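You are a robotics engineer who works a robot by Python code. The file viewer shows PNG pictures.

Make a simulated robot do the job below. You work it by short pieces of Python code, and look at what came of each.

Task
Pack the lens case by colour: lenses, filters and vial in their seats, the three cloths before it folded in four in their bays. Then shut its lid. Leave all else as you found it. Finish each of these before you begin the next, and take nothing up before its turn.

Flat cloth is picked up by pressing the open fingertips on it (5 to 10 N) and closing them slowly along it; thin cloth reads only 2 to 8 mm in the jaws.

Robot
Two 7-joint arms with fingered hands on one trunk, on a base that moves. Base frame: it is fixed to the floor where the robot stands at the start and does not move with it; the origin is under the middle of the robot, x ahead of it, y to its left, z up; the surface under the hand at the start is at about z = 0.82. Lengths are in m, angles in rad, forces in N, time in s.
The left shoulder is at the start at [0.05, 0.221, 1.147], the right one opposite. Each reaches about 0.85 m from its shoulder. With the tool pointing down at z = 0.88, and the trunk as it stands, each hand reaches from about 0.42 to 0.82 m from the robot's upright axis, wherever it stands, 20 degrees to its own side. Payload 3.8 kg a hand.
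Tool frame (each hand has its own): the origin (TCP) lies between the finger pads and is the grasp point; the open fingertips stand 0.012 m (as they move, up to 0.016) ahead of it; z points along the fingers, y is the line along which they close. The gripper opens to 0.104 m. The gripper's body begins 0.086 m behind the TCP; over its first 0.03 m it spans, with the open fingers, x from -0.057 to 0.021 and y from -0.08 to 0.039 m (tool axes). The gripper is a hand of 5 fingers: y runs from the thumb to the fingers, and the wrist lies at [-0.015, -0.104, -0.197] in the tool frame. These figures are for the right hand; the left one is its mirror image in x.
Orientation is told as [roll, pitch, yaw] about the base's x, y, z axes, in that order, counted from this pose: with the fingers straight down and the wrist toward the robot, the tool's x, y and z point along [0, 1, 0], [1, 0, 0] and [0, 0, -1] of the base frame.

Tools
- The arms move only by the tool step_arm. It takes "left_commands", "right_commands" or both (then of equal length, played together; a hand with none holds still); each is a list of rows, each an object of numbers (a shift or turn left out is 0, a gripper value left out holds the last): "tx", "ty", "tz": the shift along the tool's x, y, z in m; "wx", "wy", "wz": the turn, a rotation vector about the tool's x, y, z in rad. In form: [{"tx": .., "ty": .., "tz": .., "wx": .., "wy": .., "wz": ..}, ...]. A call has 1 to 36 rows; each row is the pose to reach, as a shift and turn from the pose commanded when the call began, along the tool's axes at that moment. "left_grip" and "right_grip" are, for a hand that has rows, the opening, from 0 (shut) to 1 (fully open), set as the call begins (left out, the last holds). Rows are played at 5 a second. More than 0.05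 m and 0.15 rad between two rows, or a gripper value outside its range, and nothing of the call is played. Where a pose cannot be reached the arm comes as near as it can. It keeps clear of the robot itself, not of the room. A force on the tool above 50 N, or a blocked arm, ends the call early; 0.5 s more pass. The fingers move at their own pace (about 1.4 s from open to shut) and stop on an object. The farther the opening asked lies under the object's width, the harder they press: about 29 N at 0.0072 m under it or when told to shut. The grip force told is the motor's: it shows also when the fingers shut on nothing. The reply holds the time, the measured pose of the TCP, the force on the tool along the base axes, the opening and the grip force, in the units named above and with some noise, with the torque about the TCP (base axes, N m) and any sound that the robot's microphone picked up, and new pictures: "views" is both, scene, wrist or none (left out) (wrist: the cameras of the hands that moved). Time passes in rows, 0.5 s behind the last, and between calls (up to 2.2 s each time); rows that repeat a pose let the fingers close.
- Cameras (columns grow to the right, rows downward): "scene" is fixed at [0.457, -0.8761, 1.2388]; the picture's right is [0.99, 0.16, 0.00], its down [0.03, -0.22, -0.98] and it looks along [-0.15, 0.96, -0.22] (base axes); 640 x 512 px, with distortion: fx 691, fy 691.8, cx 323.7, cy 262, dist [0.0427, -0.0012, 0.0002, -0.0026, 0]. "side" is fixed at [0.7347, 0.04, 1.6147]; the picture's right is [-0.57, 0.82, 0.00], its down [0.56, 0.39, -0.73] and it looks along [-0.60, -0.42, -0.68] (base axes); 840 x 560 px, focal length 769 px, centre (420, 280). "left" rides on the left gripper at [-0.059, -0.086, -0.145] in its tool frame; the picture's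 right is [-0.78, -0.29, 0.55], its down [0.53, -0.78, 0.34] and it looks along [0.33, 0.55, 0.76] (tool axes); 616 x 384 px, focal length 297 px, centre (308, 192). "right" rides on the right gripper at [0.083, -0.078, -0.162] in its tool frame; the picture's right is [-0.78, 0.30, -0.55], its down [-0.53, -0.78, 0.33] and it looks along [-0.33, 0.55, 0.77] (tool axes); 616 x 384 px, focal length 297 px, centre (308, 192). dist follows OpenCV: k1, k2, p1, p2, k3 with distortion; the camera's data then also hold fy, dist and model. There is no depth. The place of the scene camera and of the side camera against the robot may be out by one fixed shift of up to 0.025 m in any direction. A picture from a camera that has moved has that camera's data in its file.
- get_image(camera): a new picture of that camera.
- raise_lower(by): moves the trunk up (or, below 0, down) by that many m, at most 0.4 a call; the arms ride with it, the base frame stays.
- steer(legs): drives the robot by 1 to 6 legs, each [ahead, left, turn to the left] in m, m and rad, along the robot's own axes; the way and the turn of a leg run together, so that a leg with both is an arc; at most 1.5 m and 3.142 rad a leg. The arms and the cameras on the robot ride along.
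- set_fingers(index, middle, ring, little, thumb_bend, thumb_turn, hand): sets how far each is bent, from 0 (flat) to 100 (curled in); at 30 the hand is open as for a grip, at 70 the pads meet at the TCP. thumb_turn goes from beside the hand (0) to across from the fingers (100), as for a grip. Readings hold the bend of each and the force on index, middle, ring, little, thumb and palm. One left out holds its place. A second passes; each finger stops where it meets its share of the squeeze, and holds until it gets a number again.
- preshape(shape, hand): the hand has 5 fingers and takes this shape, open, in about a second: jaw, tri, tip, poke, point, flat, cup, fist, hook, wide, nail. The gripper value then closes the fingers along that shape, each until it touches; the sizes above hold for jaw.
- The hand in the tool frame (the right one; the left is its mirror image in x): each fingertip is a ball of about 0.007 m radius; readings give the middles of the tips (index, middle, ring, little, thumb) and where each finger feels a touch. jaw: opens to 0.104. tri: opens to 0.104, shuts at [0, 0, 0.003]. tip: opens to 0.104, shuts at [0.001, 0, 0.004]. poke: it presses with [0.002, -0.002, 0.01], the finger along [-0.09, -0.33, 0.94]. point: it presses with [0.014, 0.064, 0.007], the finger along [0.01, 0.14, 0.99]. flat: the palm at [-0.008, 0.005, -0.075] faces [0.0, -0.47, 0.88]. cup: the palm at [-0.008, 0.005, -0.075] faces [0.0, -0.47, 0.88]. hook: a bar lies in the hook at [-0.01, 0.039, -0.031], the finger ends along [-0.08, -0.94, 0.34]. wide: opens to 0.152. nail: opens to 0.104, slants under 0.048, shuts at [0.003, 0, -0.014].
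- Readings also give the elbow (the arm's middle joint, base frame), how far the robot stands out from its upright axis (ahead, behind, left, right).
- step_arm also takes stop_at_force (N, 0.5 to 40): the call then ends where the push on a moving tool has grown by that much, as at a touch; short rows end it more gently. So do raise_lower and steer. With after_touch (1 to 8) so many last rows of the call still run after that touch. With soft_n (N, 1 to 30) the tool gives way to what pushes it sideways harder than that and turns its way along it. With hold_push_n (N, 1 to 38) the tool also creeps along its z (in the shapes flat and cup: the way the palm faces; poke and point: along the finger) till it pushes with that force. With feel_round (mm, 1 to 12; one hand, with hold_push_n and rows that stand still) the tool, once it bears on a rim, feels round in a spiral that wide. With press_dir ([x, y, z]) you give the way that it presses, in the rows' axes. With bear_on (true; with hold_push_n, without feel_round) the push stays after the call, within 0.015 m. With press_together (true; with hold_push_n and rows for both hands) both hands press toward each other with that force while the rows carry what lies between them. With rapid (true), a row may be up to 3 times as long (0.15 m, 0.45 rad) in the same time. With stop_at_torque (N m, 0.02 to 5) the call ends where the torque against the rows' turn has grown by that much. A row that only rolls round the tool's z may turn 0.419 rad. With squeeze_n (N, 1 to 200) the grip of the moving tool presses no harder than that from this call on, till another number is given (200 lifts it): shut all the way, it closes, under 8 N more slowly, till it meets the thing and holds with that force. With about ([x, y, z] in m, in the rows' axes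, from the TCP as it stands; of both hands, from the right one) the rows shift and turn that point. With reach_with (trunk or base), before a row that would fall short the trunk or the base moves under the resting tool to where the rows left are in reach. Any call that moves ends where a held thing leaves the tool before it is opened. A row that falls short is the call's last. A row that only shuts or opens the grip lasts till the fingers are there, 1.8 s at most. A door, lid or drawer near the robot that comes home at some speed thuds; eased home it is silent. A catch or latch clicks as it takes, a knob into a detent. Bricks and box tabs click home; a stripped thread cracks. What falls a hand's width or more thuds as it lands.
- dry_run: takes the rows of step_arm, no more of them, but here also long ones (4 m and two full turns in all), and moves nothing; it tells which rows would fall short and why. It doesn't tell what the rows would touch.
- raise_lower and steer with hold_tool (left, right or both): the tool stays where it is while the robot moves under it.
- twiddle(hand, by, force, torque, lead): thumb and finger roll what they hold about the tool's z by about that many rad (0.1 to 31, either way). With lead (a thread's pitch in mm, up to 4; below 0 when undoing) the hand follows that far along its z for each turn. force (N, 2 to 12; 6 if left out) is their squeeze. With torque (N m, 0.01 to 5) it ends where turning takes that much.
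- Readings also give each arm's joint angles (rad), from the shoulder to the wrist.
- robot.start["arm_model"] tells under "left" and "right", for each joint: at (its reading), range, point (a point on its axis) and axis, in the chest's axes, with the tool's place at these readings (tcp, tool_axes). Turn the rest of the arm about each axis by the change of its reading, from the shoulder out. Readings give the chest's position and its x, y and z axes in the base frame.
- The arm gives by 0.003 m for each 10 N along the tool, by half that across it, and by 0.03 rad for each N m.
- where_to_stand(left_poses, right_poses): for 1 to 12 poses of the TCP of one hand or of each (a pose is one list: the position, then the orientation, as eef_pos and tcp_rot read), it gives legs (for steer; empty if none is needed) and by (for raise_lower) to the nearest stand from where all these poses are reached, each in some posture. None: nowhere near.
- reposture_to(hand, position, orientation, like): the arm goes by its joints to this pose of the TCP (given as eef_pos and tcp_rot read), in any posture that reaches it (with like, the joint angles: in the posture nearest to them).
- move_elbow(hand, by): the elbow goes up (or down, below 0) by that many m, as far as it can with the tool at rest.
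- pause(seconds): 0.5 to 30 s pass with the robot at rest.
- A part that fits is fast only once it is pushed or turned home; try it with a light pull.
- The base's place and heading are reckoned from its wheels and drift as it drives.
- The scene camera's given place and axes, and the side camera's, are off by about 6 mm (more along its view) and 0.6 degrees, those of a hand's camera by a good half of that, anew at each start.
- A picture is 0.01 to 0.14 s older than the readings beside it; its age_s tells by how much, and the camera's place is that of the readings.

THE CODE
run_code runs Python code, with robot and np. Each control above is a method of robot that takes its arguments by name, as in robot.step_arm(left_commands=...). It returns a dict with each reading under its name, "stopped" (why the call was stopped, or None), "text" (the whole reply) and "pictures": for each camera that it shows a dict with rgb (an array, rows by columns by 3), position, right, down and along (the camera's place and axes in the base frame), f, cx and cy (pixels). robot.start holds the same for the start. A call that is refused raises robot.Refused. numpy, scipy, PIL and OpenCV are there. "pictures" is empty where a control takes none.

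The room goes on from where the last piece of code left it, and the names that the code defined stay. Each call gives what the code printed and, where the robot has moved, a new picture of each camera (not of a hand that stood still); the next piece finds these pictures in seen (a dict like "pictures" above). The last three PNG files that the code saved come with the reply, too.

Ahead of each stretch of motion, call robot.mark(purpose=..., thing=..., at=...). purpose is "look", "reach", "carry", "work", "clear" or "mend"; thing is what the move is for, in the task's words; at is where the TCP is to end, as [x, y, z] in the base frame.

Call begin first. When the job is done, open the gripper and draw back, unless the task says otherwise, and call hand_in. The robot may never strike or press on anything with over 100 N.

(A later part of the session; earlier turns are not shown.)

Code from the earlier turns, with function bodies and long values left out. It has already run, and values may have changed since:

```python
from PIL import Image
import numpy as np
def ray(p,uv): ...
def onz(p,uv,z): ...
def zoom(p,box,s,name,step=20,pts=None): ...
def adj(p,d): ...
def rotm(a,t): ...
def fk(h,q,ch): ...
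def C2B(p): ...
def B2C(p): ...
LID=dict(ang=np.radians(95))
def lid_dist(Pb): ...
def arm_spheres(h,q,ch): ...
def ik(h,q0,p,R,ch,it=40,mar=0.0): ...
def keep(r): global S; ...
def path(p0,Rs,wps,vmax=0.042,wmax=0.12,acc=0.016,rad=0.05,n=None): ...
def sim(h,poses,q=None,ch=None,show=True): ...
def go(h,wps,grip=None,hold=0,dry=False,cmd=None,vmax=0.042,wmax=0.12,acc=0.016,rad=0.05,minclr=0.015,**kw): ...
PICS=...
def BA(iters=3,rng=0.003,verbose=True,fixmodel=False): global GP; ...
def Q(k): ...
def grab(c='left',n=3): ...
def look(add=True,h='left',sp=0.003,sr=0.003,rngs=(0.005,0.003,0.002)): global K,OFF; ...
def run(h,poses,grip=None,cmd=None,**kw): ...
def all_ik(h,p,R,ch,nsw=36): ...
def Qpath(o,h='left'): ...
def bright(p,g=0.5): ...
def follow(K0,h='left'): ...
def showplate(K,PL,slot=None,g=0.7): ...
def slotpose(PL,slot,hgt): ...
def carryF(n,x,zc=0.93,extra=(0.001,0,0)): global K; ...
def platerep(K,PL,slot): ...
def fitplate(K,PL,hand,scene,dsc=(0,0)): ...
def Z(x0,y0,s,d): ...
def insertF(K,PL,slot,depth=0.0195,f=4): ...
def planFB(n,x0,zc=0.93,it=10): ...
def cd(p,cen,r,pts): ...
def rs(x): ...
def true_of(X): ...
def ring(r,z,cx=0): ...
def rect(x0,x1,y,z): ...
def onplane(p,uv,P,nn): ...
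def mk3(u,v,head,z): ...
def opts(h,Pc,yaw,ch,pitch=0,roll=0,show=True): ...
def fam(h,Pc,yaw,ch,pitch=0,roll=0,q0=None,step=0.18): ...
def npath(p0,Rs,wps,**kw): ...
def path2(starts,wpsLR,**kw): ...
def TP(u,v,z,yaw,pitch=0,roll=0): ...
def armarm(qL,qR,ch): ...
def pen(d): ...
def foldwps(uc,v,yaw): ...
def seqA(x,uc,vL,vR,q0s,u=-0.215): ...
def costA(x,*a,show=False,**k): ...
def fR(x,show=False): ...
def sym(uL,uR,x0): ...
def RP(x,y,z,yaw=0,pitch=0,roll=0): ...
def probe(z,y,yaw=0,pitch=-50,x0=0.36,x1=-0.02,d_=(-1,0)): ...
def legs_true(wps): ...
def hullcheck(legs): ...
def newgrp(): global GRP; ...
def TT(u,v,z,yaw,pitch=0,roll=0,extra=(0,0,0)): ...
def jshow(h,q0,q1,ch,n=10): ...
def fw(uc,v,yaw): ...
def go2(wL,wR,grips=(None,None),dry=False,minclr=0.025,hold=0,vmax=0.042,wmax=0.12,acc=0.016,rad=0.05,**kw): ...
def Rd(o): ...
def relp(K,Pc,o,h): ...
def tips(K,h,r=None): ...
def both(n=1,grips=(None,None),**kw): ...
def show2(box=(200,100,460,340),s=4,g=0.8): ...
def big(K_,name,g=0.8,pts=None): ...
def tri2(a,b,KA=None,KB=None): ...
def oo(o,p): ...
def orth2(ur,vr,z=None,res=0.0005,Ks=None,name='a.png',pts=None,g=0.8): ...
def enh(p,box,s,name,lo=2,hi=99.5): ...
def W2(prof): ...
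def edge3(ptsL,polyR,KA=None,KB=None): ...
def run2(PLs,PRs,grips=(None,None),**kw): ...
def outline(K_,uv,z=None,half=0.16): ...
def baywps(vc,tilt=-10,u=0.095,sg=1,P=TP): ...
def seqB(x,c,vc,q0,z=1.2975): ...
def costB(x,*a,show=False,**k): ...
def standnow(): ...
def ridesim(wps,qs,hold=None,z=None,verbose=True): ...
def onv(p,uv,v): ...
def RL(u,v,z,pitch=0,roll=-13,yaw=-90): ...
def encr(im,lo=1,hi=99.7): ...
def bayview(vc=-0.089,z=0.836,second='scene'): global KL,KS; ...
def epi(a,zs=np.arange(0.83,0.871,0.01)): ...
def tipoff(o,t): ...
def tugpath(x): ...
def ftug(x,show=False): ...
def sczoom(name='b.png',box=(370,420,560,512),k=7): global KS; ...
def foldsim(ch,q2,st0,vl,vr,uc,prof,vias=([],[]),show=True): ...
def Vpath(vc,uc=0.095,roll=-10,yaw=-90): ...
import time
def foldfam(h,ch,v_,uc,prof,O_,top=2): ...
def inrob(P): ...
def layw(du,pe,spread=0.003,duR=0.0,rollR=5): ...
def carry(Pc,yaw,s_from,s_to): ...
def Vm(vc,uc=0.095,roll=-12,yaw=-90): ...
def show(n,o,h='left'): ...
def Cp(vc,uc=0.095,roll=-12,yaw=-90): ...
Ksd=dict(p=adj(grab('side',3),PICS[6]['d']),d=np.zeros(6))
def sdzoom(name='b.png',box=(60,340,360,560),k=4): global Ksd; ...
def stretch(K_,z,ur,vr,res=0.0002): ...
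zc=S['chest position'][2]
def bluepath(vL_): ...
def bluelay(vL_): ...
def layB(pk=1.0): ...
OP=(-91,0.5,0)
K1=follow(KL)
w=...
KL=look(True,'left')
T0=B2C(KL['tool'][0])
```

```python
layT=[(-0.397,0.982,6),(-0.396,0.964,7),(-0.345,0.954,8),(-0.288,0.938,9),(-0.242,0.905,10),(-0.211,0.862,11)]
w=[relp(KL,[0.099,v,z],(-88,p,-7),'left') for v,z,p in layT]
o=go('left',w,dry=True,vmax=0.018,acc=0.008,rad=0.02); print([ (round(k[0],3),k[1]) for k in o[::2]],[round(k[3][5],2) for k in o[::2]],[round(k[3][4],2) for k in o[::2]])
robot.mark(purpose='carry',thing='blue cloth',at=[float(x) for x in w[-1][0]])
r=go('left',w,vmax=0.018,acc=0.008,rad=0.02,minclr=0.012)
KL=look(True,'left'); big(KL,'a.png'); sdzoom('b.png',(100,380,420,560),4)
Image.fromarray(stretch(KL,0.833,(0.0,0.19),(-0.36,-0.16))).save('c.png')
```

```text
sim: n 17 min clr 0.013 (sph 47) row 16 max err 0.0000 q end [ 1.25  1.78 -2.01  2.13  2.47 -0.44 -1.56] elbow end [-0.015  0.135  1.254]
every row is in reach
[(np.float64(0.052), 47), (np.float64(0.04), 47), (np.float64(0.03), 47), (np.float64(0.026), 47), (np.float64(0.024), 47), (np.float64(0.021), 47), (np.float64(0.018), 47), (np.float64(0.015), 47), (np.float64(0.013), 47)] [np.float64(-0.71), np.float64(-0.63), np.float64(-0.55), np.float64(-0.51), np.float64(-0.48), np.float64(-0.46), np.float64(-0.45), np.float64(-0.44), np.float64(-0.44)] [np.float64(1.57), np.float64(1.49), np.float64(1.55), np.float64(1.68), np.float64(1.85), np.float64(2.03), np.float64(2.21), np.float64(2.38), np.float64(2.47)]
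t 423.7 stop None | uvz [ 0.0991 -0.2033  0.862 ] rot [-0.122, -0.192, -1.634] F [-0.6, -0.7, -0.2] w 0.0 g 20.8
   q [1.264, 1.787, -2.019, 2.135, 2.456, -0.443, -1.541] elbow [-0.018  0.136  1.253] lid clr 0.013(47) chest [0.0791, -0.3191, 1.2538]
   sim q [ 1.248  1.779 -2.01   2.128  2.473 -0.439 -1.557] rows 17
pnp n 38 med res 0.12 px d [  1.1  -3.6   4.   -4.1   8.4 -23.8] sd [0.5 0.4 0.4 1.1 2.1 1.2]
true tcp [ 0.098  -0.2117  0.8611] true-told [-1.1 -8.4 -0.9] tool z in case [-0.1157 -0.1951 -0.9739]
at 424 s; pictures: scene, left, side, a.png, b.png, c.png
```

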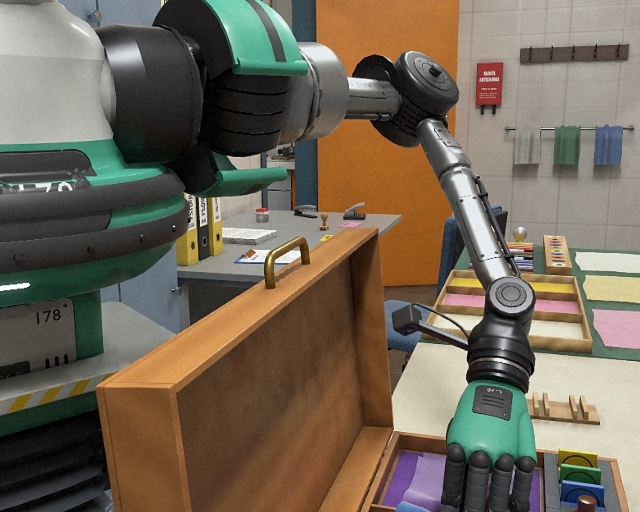

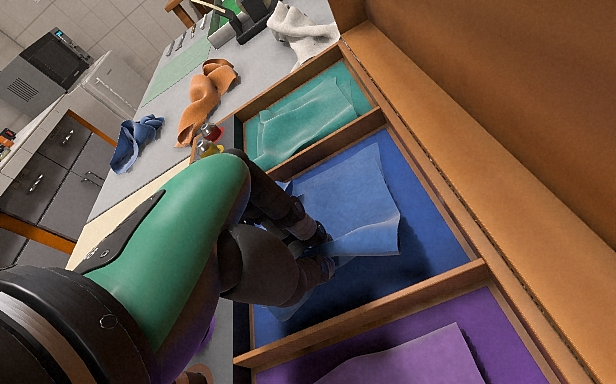

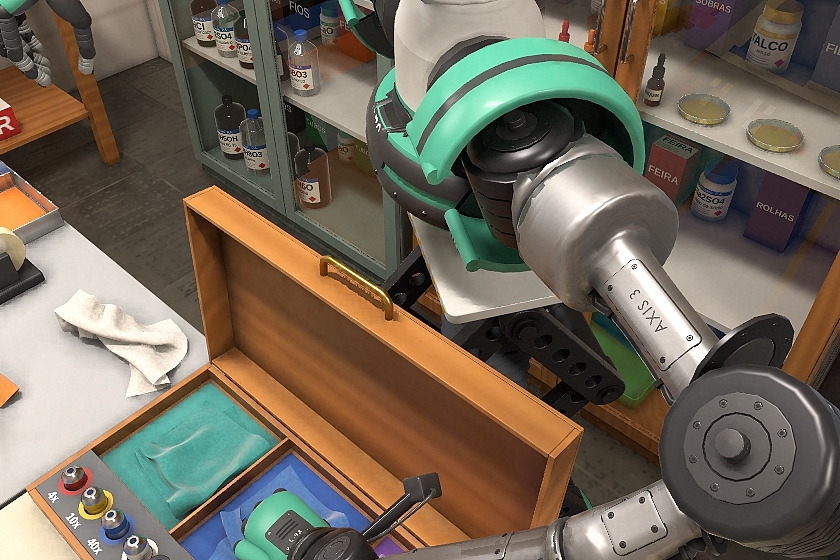

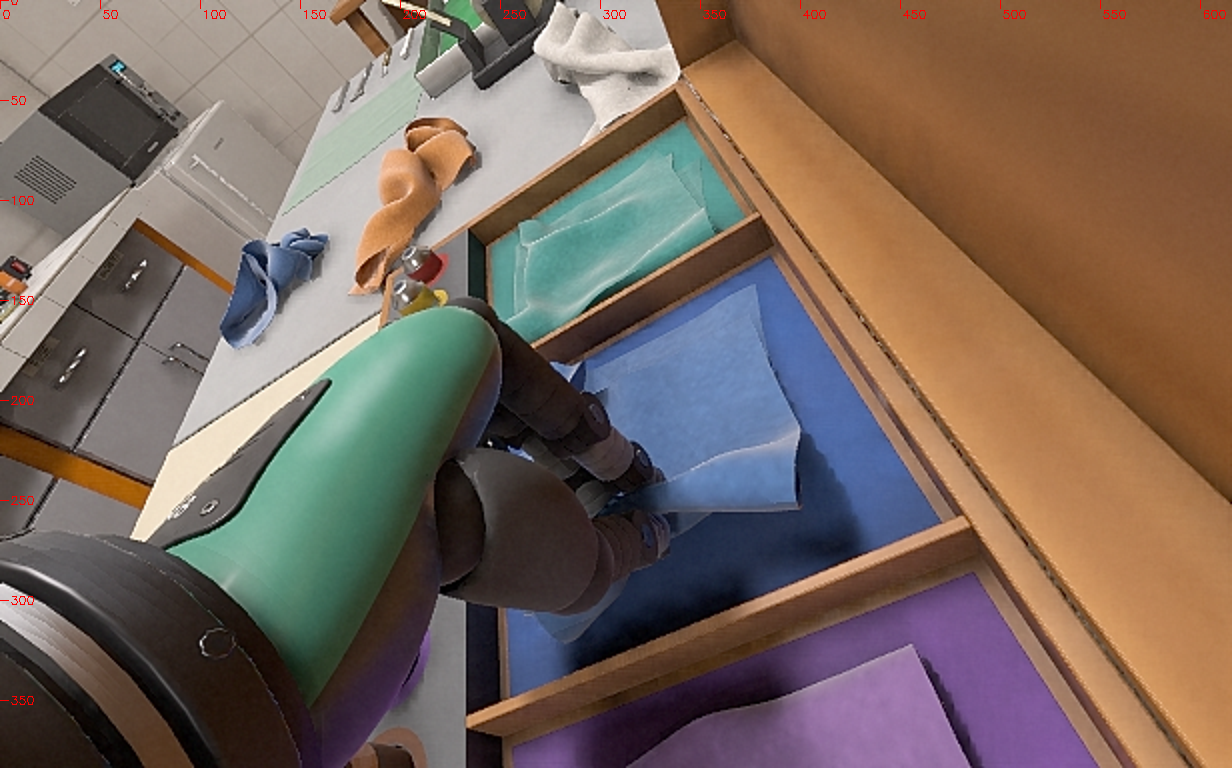

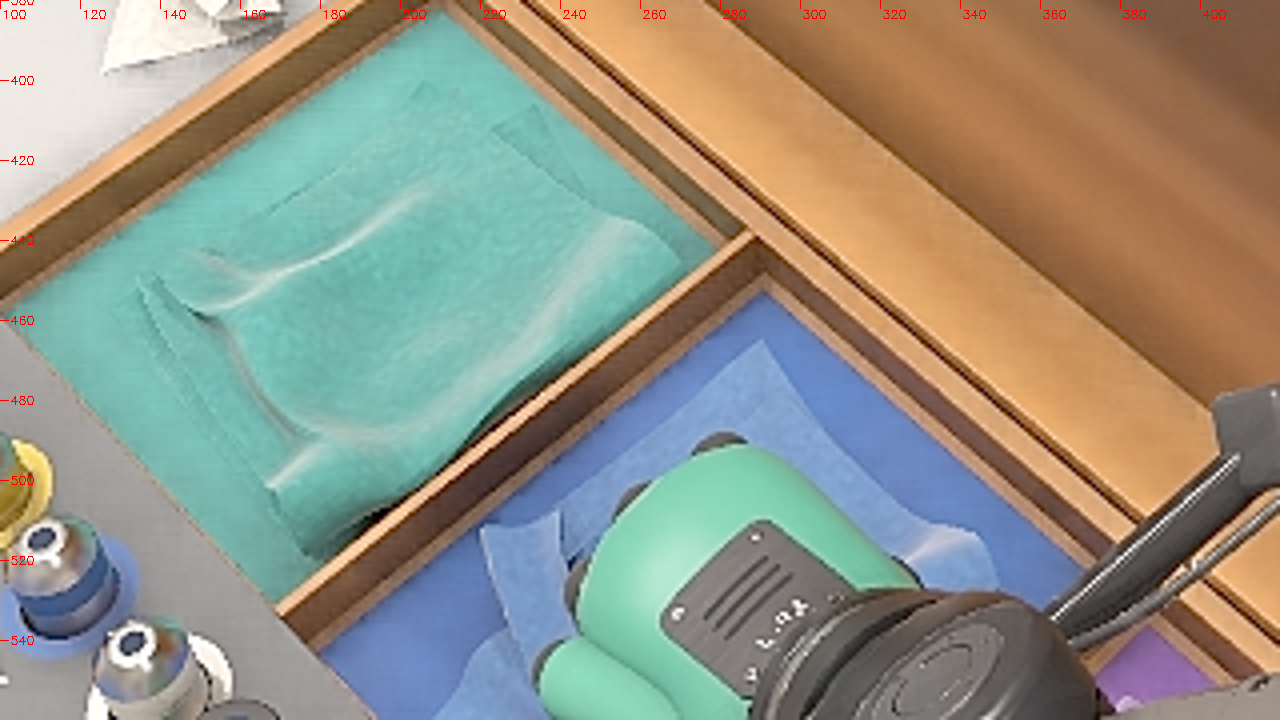

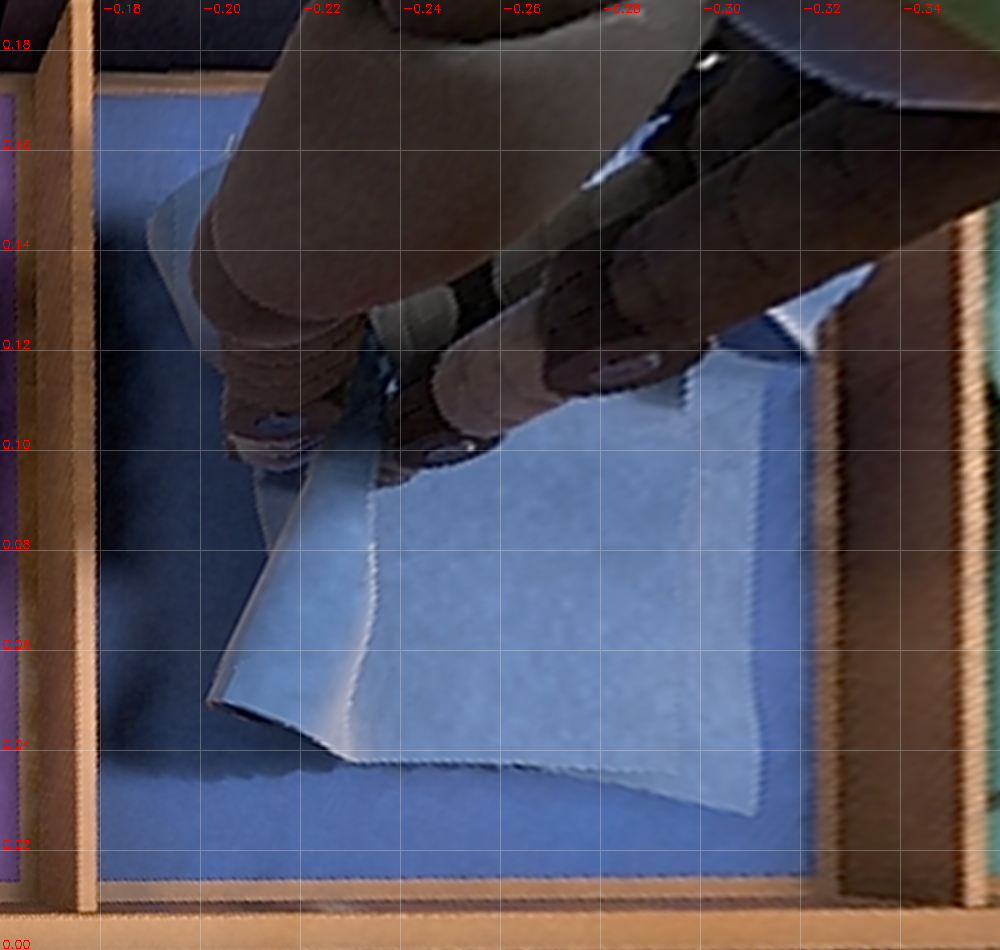

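```python
PL=[relp(KL,[0.098,v,z],(-88,p,-7),'left') for v,z,p in [(-0.2105,0.857,11),(-0.2095,0.853,10)]]
r=run('left',PL)
PL=[relp(KL,[0.098,v,z],(-88,p,-7),'left') for v,z,p in [(-0.2095,0.853,10),(-0.211,0.856,10),(-0.211,0.866,9)]]
PL+=path(*PL[-1],[relp(KL,[0.102,-0.208,0.90],(-88,7,-7),'left'),relp(KL,[0.15,-0.19,0.965],(-85,0,-8),'left')],vmax=0.03,acc=0.016,rad=0.03)
o=sim('left',PL); print([round(k[0],3) for k in o],[round(k[3][5],2) for k in o])
robot.mark(purpose='clear',thing='blue cloth',at=[float(x) for x in PL[-1][0]])
r=run('left',PL,grip=0.25)
bayview(-0.252,0.834,'side')
```

```text
t 424.4 stop None | uvz [ 0.099  -0.2006  0.8543] rot [-0.125, -0.175, -1.624] F [-0.5, -0.8, 0.1] w 0.0 g 20.5
   q [1.253, 1.772, -2.026, 2.121, 2.45, -0.424, -1.531] elbow [-0.013  0.134  1.251] lid clr 0.012(47) chest [0.0791, -0.3191, 1.2537]
sim: n 9 min clr 0.012 (sph 47) row 0 max err 0.0000 q end [ 1.21  1.9  -1.54  2.19  2.09 -0.8  -0.88] elbow end [-0.039  0.144  1.28 ]
[np.float64(0.012), np.float64(0.013), np.float64(0.014), np.float64(0.016), np.float64(0.023), np.float64(0.038), np.float64(0.055), np.float64(0.062), np.float64(0.062)] [np.float64(-0.42), np.float64(-0.43), np.float64(-0.44), np.float64(-0.46), np.float64(-0.52), np.float64(-0.6), np.float64(-0.68), np.float64(-0.76), np.float64(-0.8)]
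t 427.2 stop None | uvz [ 0.1504 -0.1799  0.9663] rot [-0.14, 0.003, -1.572] F [-0.4, -0.8, -0.2] w 0.0259 g 0.0
   q [1.194, 1.904, -1.525, 2.197, 2.093, -0.794, -0.873] elbow [-0.039  0.144  1.281] lid clr 0.062(0) chest [0.0791, -0.3191, 1.2537]
pnp n 82 med res 0.08 px d [  0.3  -5.7   4.5  -6.2   7.5 -18.3] sd [1.  0.4 0.4 1.1 2.9 0.8]
true tcp [ 0.1497 -0.1892  0.9656] true-told [-0.7 -9.3 -0.7] tool z in case [-0.1407 -0.0147 -0.9899]
at 427 s; pictures: scene, left, side, a.png, b.png, c.png
```

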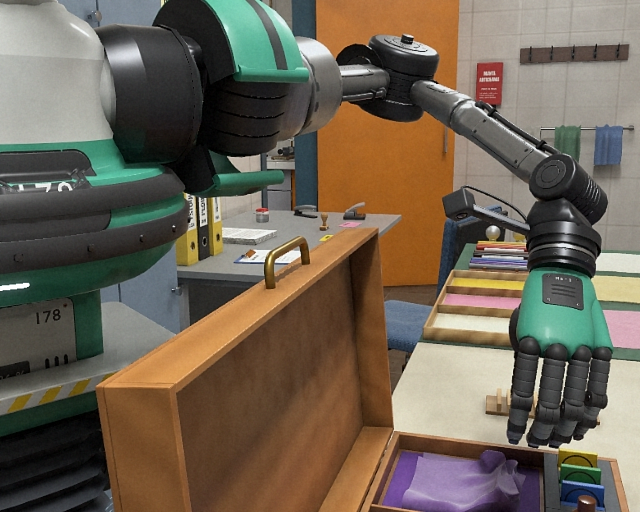

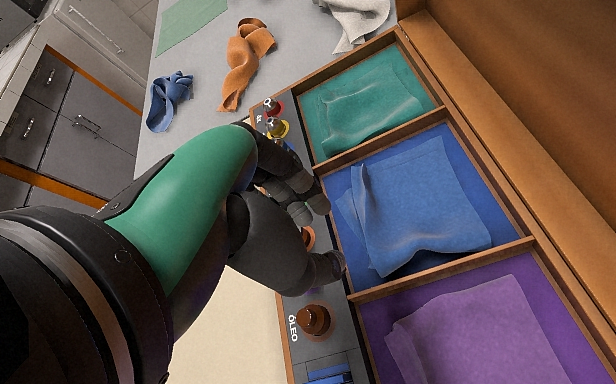

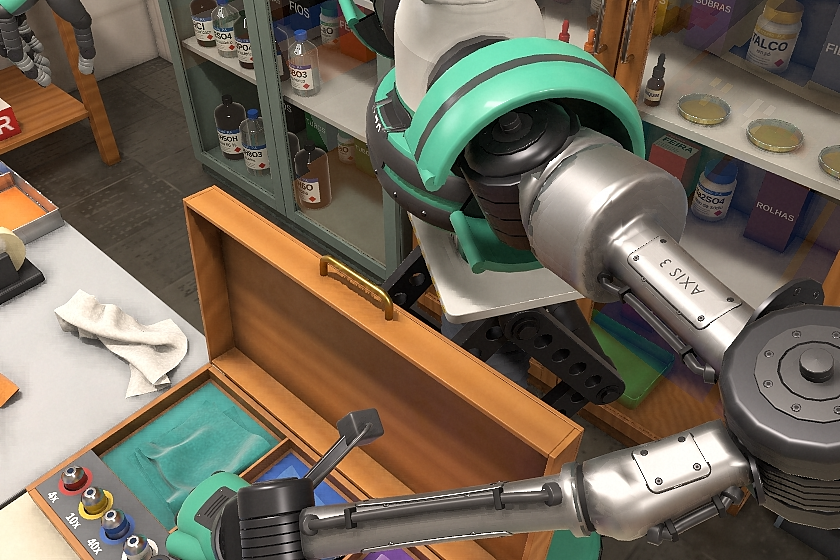

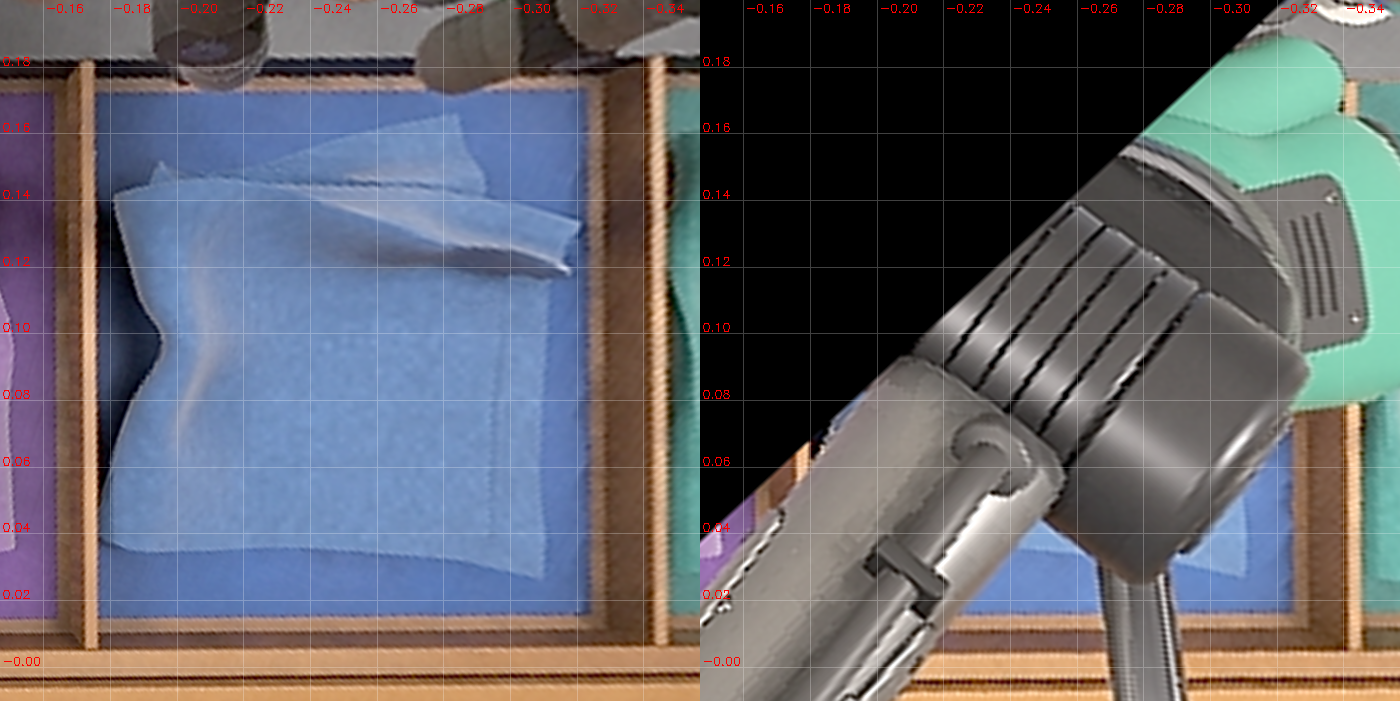

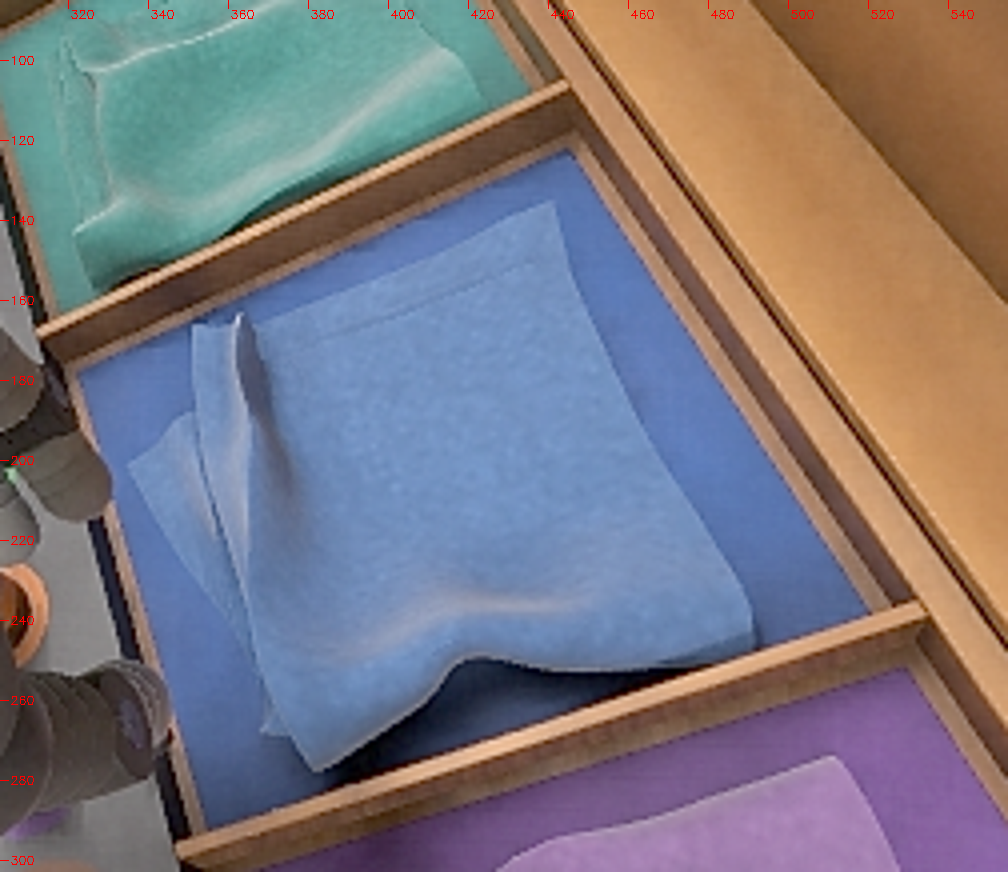

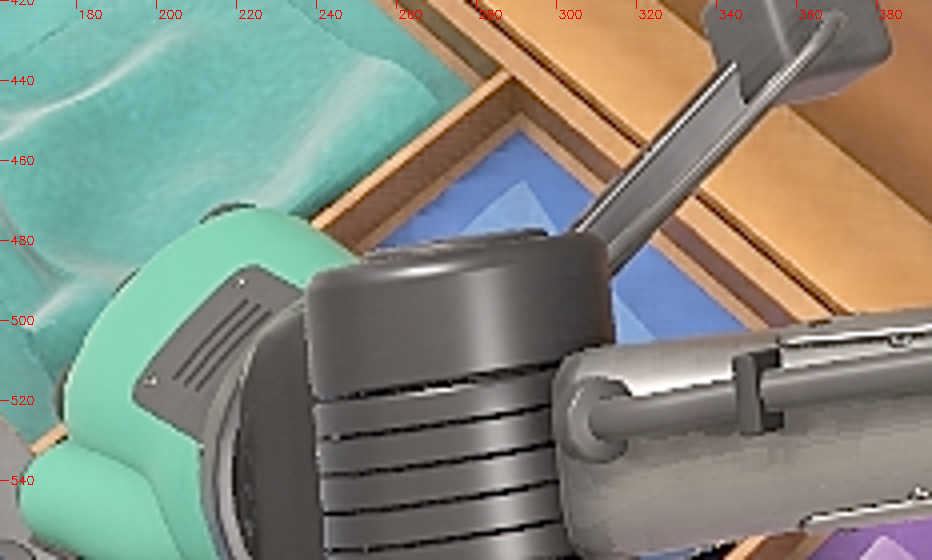

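```python
print('ripple',tri2((363,163),(291.5,181),KL,PICS[-1]))
KS=dict(p=adj(grab('scene',4),PICS[5]['d']),d=np.zeros(6)); Ksd=dict(p=adj(grab('side',4),PICS[6]['d']),d=np.zeros(6))
zoom(bright(Q(KS),0.8),(245,220,335,310),11,'a.png',10); zoom(bright(Q(Ksd),0.8),(305,240,415,335),9,'b.png',10)
zoom(bright(Q(Ksd),0.8),(170,170,300,400),4,'c.png',10); print(LID)
```

```text
ripple (array([ 0.1176, -0.318 ,  0.8355]), 1.6)
{'ang': np.float64(1.6580627893946132)}
at 427 s; pictures: a.png, b.png, c.png
```

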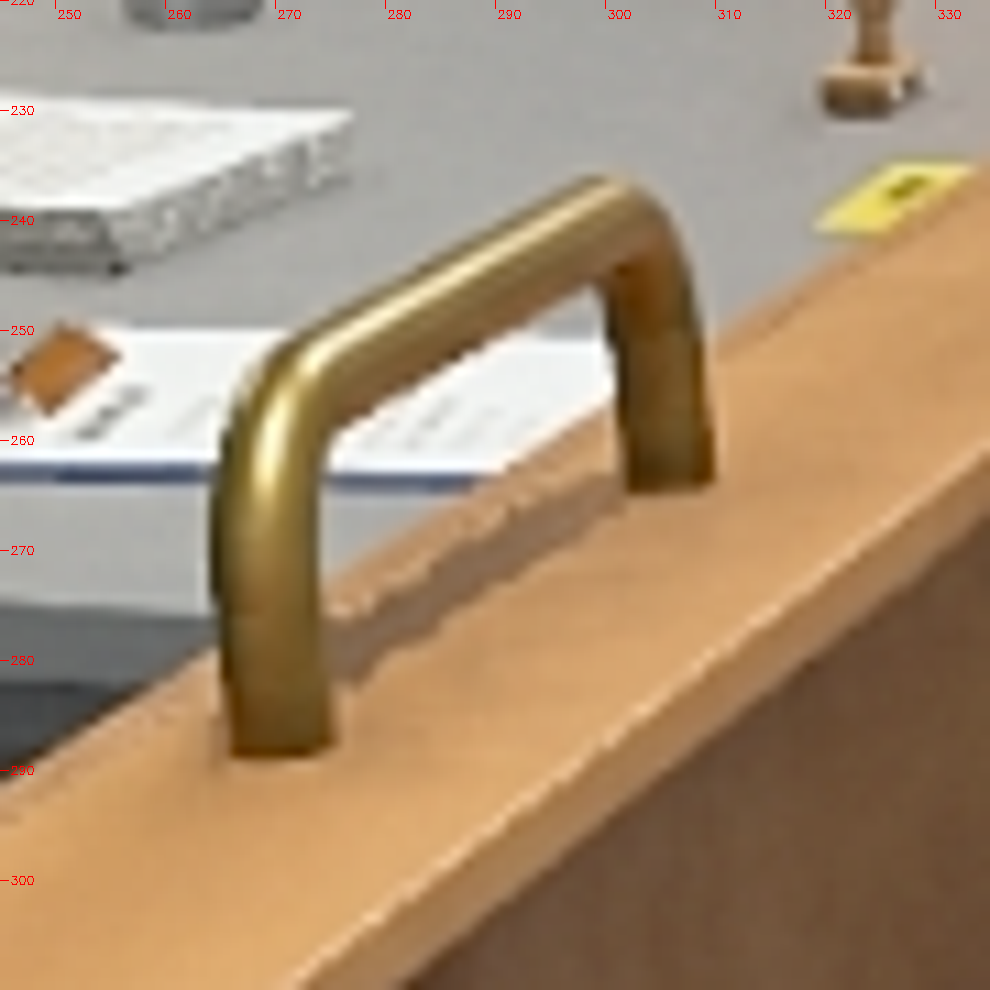

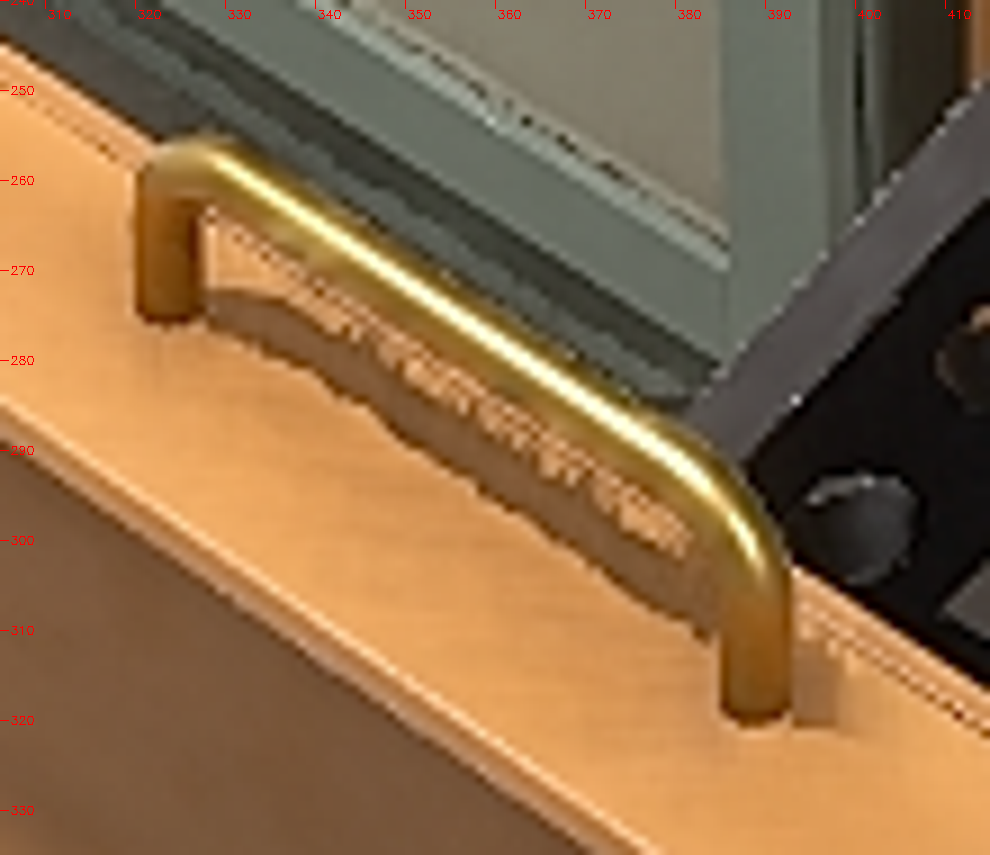

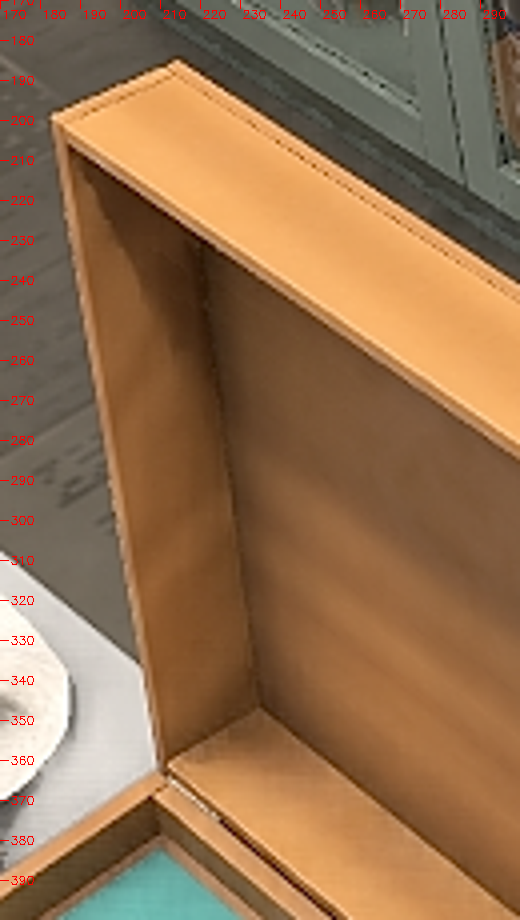

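```python
for n,a,b in [('postR',(270.5,287.8),(323.7,274)),('postL',(305.8,263.8),(389,318.3)),('rimR',(176,390),(183,199)),('backR',(96.5,386),(214,185)),('rimL',(379,231),(548.5,460)),('backL',(346,228),(584,429))]:
    print(n,tri2(a,b,KS,Ksd))
def plane(K_,a,b):
    c,d1=ray(Q(K_),a); _,d2=ray(Q(K_),b); n=np.cross(d1,d2); n/=np.linalg.norm(n); return c,n
c1,n1=plane(KS,(279,252.0),(295,243.0)); c2,n2=plane(Ksd,(340,266.7),(375,289.8))
for v in (-0.28,-0.252,-0.225):
    ex=C2B([0,1,0])-C2B([0,0,0]); X=np.linalg.solve(np.array([n1,n2,ex]),[n1@c1,n2@c2,ex@C2B([0,v,0])]); print('bar',B2C(X).round(4))
zoom(bright(Q(KS),0.8),(340,205,410,450),4,'a.png',10)
zoom(bright(Q(KS),0.8),(85,365,200,420),9,'b.png',10)
zoom(bright(Q(KL),0.7),(370,0,470,80),10,'c.png',10)
```

```text
postR (array([-0.0432, -0.2975,  1.1019]), 0.4)
postL (array([-0.0437, -0.2073,  1.1018]), 0.7)
rimR (array([-0.0167, -0.5   ,  1.1032]), 3.7)
backR (array([-0.0595, -0.5016,  1.1004]), 0.5)
rimL (array([-0.0195, -0.0077,  1.0997]), 0.7)
backL (array([-0.0612, -0.0033,  1.1013]), 0.9)
bar [-0.044  -0.28    1.1262]
bar [-0.044  -0.252   1.1262]
bar [-0.0441 -0.225   1.1263]
at 427 s; pictures: a.png, b.png, c.png
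```

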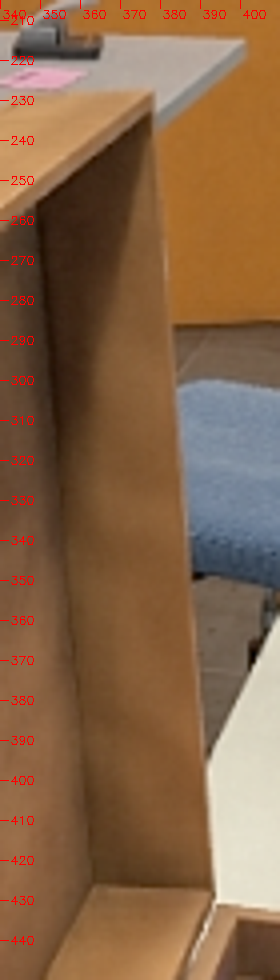

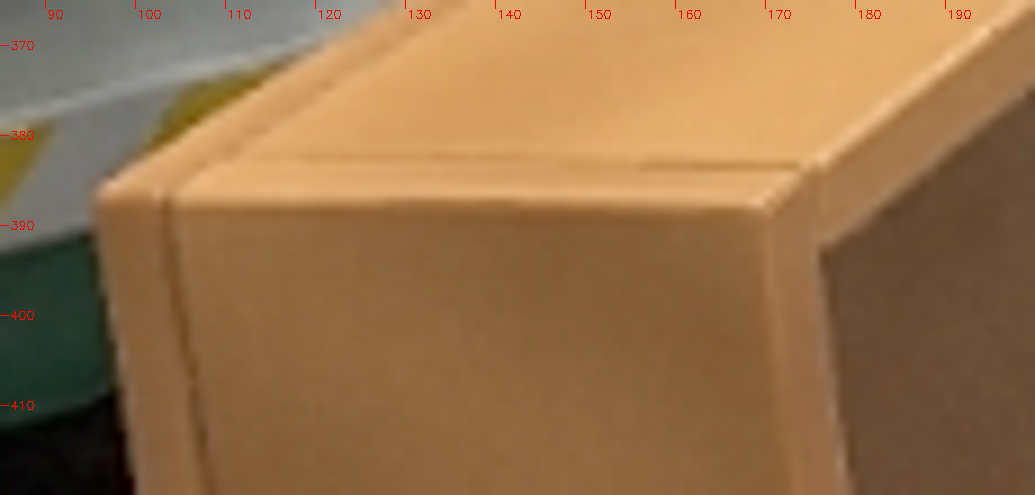

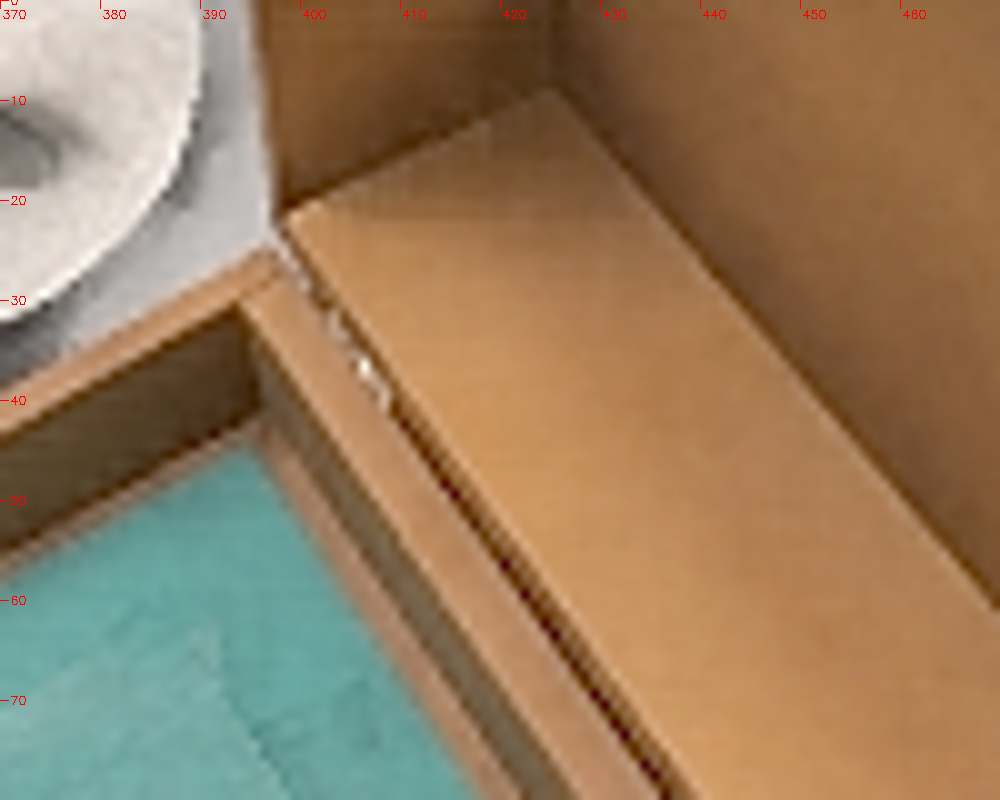

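```python
HG=np.array([-0.001,0.8485]); bar0=np.array([-0.044,1.1262]); RB=np.linalg.norm(bar0-HG); A0=np.degrees(np.arctan2(*(bar0-HG)[::-1])); LA0=94.0; A1=A0-LA0; print(RB,A0,A1)
def arc(s,vh,p0,p1,y0,y1,r0=0,r1=0):
    a=np.radians(A0+(A1-A0)*s); return TP(HG[0]+RB*np.cos(a),vh,HG[1]+RB*np.sin(a),y0+(y1-y0)*s,p0+(p1-p0)*s,r0+(r1-r0)*s)
def lidsim(h,st_,x,q0=None,N=19):
    ch=mk3(*st_,zc); P=[arc(s,*x) for s in np.linspace(0,1,N)]; res=[]
    for q in ([q0] if q0 is not None else all_ik(h,*P[0],ch)):
        o=[]
        for s,(p,R) in zip(np.linspace(0,1,N),P):
            q,e=ik(h,q,p,R,ch); LID['ang']=np.radians(LA0*(1-s)); Sp=arm_spheres(h,q,ch); c=(lid_dist(Sp[:29,:3])-Sp[:29,3]).min()
            body=(np.linalg.norm(Sp[12:,:2]-ch[0][:2],axis=1)-Sp[12:,3])[Sp[12:,2]>1.1]; o.append((c,body.min() if len(body) else 1,e,q.copy(),None))
            if e>0.004: break
        d=Qpath(o,h) if len(o)==N else dict(err=-9); d['body']=min(k[1] for k in o)/0.17; res.append((min(d.values()),min(d,key=d.get),o[0][3],o[-1][3]))
    LID['ang']=np.radians(95); res.sort(key=lambda a:-a[0]); return res
t0=time.time()
for st_ in ((-0.283,-0.30,-34),(-0.283,-0.06,-34),(-0.29,0.0,-45),(-0.262,-0.65,0),(-0.283,-0.6,-30),(-0.40,-0.2,-34),(-0.27,-0.1,-20)):
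  for x in ((-0.245,-10,-40,-15,-10),(-0.245,-25,-45,-20,-10)):
    r_=lidsim('left',st_,x); print(st_,x,[(round(a,2),b,c.round(2).tolist(),d.round(2).tolist()) for a,b,c,d in r_[:1]])
print(time.time()-t0)
```

```text
0.2810094126537402 98.80196831245132 4.801968312451322
(-0.283, -0.3, -34) (-0.245, -10, -40, -15, -10) []
(-0.283, -0.3, -34) (-0.245, -25, -45, -20, -10) []
(-0.283, -0.06, -34) (-0.245, -10, -40, -15, -10) [(np.float64(1.08), 'body', [2.11, 0.35, -1.61, 2.21, -1.54, 1.67, -0.98], [1.45, 0.34, -1.78, 0.75, -1.46, 1.29, -2.32])]
(-0.283, -0.06, -34) (-0.245, -25, -45, -20, -10) [(np.float64(1.1), 'elb', [1.94, 0.45, -1.52, 2.11, -1.44, 1.66, -1.23], [1.39, 0.22, -1.67, 0.48, -1.46, 1.39, -2.47])]
(-0.29, 0.0, -45) (-0.245, -10, -40, -15, -10) [(np.float64(1.35), 'body', [2.43, 0.32, -1.93, 2.11, -1.35, 1.42, -0.99], [1.56, 0.43, -2.09, 0.74, -1.15, 1.18, -2.29])]
(-0.29, 0.0, -45) (-0.245, -25, -45, -20, -10) [(np.float64(1.1), 'elb', [1.88, 0.5, -1.5, 2.02, -1.49, 1.72, -1.19], [1.37, 0.35, -1.61, 0.48, -1.48, 1.39, -2.42])]
(-0.262, -0.65, 0) (-0.245, -10, -40, -15, -10) [(np.float64(1.0), 'lim', [2.27, 2.32, -1.58, 2.46, 1.7, -1.71, -0.07], [1.47, 0.59, -1.96, 0.55, 1.91, -1.26, -0.25])]
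(-0.262, -0.65, 0) (-0.245, -25, -45, -20, -10) [(np.float64(-2.49), 'err', [1.81, 2.1, -1.33, 2.37, 1.8, -1.69, -0.04], [1.36, 0.33, -1.54, 0.06, 1.56, -1.42, -0.45])]
(-0.283, -0.6, -30) (-0.245, -10, -40, -15, -10) []
(-0.283, -0.6, -30) (-0.245, -25, -45, -20, -10) []
(-0.4, -0.2, -34) (-0.245, -10, -40, -15, -10) []
(-0.4, -0.2, -34) (-0.245, -25, -45, -20, -10) [(-9, 'err', [2.93, 0.8, -2.57, 2.35, 2.02, -1.14, 1.31], [1.5, 0.29, -2.35, 0.12, 2.39, -1.44, 0.19])]
(-0.27, -0.1, -20) (-0.245, -10, -40, -15, -10) [(np.float64(0.87), 'body', [2.05, 0.24, -1.52, 2.23, -1.58, 1.67, -1.07], [1.4, -0.02, -1.71, 0.42, -1.52, 1.34, -2.52])]
(-0.27, -0.1, -20) (-0.245, -25, -45, -20, -10) [(np.float64(-5.7), 'err', [1.78, 0.28, -1.37, 2.11, -1.53, 1.76, -1.32], [1.36, -0.05, -1.54, 0.33, -1.63, 1.44, -2.58])]
7.595508098602295
at 427 s; pictures: none, as the robot has not moved
```

```python
ev=C2B([0,1,0])-C2B([0,0,0])
def arc(s,vh,p0,p1,y0,r0=0):
    a=np.radians(A0+(A1-A0)*s); return C2B([HG[0]+RB*np.cos(a),vh,HG[1]+RB*np.sin(a)]),rotm(ev,-np.radians(p1-p0)*s)@Rd((y0,p0,r0))
qL=np.array(S['left_joint angles']); qR=np.array(S['right_joint angles']); BA(1,0.002,False); stE=standnow(); print(stE)
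def wayin(st_,x,vias):
    ch=mk3(*st_,zc); p,R=arc(0,*x); W=[TP(*v) for v in vias]+[(p-R[:,2]*0.055,R),(p,R)]
    P=path(*fk('left',qL,ch)[:2],W,vmax=0.04,rad=0.04); o=sim('left',P,qL,ch,show=False)
    o2=[(min(k[0],1) if i<len(o)-5 else 1,)+k[1:] for i,k in enumerate(o)]
    return o2,ch
for st_ in ((-0.288,-0.04,-40),(-0.29,0.0,-42),(-0.292,0.0,-47),(-0.292,-0.04,-47)):
  for x in ((-0.245,-5,-40,0),(-0.245,-15,-40,0),(-0.245,-10,-40,-8),(-0.245,5,-35,-8)):
    o,ch=wayin(st_,x,[(0.15,-0.08,1.12,-60,-5,-3),(0.07,-0.2,1.22,-20,-10,0)]); d=Qpath(o); r_=lidsim('left',st_,x,o[-1][3])[0]
    print(st_,x,'in %.2f %s'%(min(d.values()),min(d,key=d.get)),'arc %.2f %s'%r_[:2],r_[2].round(2),r_[3].round(2))
```

```text
[ -0.27964155  -0.30217605 -34.09010477]
(-0.288, -0.04, -40) (-0.245, -5, -40, 0) in 0.00 lim arc 0.19 lim [ 1.96  0.3  -1.54  2.15  1.56 -1.96  2.48] [ 1.39  0.52 -1.64  0.89  1.57 -1.31  1.07]
(-0.288, -0.04, -40) (-0.245, -15, -40, 0) in 0.00 lim arc 0.28 lim [ 1.84  0.39 -1.44  2.13  1.58 -1.94  2.4 ] [ 1.35  0.52 -1.55  0.89  1.5  -1.34  1.07]
(-0.288, -0.04, -40) (-0.245, -10, -40, -8) in 0.00 lim arc 0.23 lim [ 1.85  0.37 -1.45  2.17  1.5  -1.95  2.3 ] [ 1.34  0.55 -1.53  0.92  1.51 -1.29  0.93]
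(-0.288, -0.04, -40) (-0.245, 5, -35, -8) in 0.00 lim arc 0.17 lim [ 2.05  0.24 -1.61  2.21  1.47 -1.97  2.45] [ 1.44  0.62 -1.74  1.08  1.57 -1.15  1.06]
(-0.29, 0.0, -42) (-0.245, -5, -40, 0) in 0.00 lim arc 0.17 lim [ 1.94  0.24 -1.56  2.01  1.52 -1.96  2.43] [ 1.38  0.4  -1.61  0.69  1.57 -1.33  1.02]
(-0.29, 0.0, -42) (-0.245, -15, -40, 0) in 0.00 lim arc 0.26 lim [ 1.83  0.33 -1.45  2.    1.54 -1.94  2.36] [ 1.35  0.4  -1.52  0.69  1.49 -1.35  1.02]
(-0.29, 0.0, -42) (-0.245, -10, -40, -8) in 0.00 lim arc 0.21 lim [ 1.83  0.31 -1.46  2.04  1.45 -1.95  2.26] [ 1.34  0.43 -1.5   0.73  1.51 -1.31  0.9 ]
(-0.29, 0.0, -42) (-0.245, 5, -35, -8) in 0.00 lim arc 0.16 lim [ 2.02  0.19 -1.63  2.08  1.42 -1.97  2.39] [ 1.42  0.53 -1.7   0.93  1.57 -1.17  1.04]
(-0.292, 0.0, -47) (-0.245, -5, -40, 0) in 0.00 lim arc 0.19 lim [ 1.97  0.33 -1.59  2.07  1.56 -1.96  2.49] [ 1.4   0.59 -1.67  0.87  1.61 -1.29  1.1 ]
(-0.292, 0.0, -47) (-0.245, -15, -40, 0) in 0.00 lim arc 0.26 lim [ 1.85  0.43 -1.47  2.06  1.57 -1.94  2.42] [ 1.35  0.59 -1.55  0.87  1.53 -1.33  1.1 ]
(-0.292, 0.0, -47) (-0.245, -10, -40, -8) in 0.00 lim arc 0.22 lim [ 1.86  0.41 -1.48  2.1   1.49 -1.95  2.32] [ 1.34  0.62 -1.54  0.91  1.55 -1.27  0.97]
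(-0.292, 0.0, -47) (-0.245, 5, -35, -8) in 0.00 lim arc 0.17 lim [ 2.05  0.27 -1.66  2.14  1.47 -1.96  2.45] [ 1.46  0.69 -1.77  1.07  1.6  -1.13  1.1 ]
(-0.292, -0.04, -47) (-0.245, -5, -40, 0) in 0.00 lim arc 0.20 lim [ 2.01  0.42 -1.58  2.22  1.62 -1.96  2.56] [ 1.43  0.74 -1.72  1.07  1.62 -1.26  1.14]
(-0.292, -0.04, -47) (-0.245, -15, -40, 0) in 0.00 lim arc 0.31 lim [ 1.88  0.53 -1.47  2.21  1.64 -1.93  2.47] [ 1.36  0.75 -1.6   1.07  1.54 -1.3   1.14]
(-0.292, -0.04, -47) (-0.245, -10, -40, -8) in 0.00 lim arc 0.24 lim [ 1.89  0.51 -1.48  2.25  1.56 -1.95  2.38] [ 1.35  0.78 -1.59  1.1   1.57 -1.24  1.01]
(-0.292, -0.04, -47) (-0.245, 5, -35, -8) in 0.00 lim arc 0.17 lim [ 2.09  0.35 -1.66  2.29  1.54 -1.96  2.52] [ 1.5   0.83 -1.84  1.23  1.6  -1.09  1.13]
at 427 s; pictures: none, as the robot has not moved
```

```python
import inspect,time
from PIL import Image
for c in ['scene','side','left']:
    r=robot.get_image(camera=c); Image.fromarray(r['pictures'][c]['rgb']).save(c+'_now.png')
print(S['text'])
```

```text
t: 427.2
left_eef_pos: [0.5313, -0.2603, 0.9663]
left_tcp_rot: [-0.14, 0.003, -1.572]
left_contact_force: [-0.4, -0.8, -0.2]
left_ft_torque: [0.07, -0.07, 0.0]
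left_width: 0.0259
left_gripper_force: 0.0
left_shape: jaw
left_bend: [60.0, 60.0, 60.0, 60.0, 61.0, 100.0]
left_finger forces: [0.0, 0.0, 0.0, 0.0, 0.0, 0.1]
left_fingertips: [[-0.0064, 0.0197, 0.004], [0.011, 0.0202, 0.0045], [0.0275, 0.02, -0.0003], [0.043, 0.0214, -0.0116], [0.0006, -0.0209, 0.0035]]
left_joint angles: [1.194, 1.904, -1.525, 2.197, 2.093, -0.794, -0.873]
left_elbow: [0.3861, 0.0851, 1.2811]
right_eef_pos: [0.3294, -0.732, 1.1992]
right_tcp_rot: [0.0, 0.087, -0.607]
right_contact_force: [0.3, -0.3, 0.2]
right_ft_torque: [0.04, 0.05, -0.01]
right_width: 0.0304
right_gripper_force: 0.0
right_shape: jaw
right_bend: [58.0, 58.0, 58.0, 58.0, 58.0, 100.0]
right_finger forces: [0.0, 0.0, 0.1, 0.0, 0.1, 0.1]
right_fingertips: [[0.006, 0.0232, 0.0034], [-0.0114, 0.0226, 0.0039], [-0.0281, 0.023, 0.0001], [-0.0439, 0.0249, -0.0115], [0.0, -0.0243, 0.003]]
right_joint angles: [1.852, 1.0, -1.351, 2.077, 1.415, -1.569, 0.983]
right_elbow: [-0.043, -0.8038, 1.3001]
left joints allow a turn about the tool's z of: [2.793, -0.873]
trunk travel left (down, up): [-0.326, 0.131]
robot x, y, heading: [0.0926, -0.332, -0.691]
stands out: [0.5, 0.36, 0.57, 0.52]
chest position: [0.0791, -0.3191, 1.2537]
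chest axes: [[0.7694, -0.637, -0.0473], [0.6377, 0.7703, 0.0], [0.0365, -0.0302, 0.9989]]
stops so far: 2
at 427 s; pictures: scene_now.png, side_now.png, left_now.png
```

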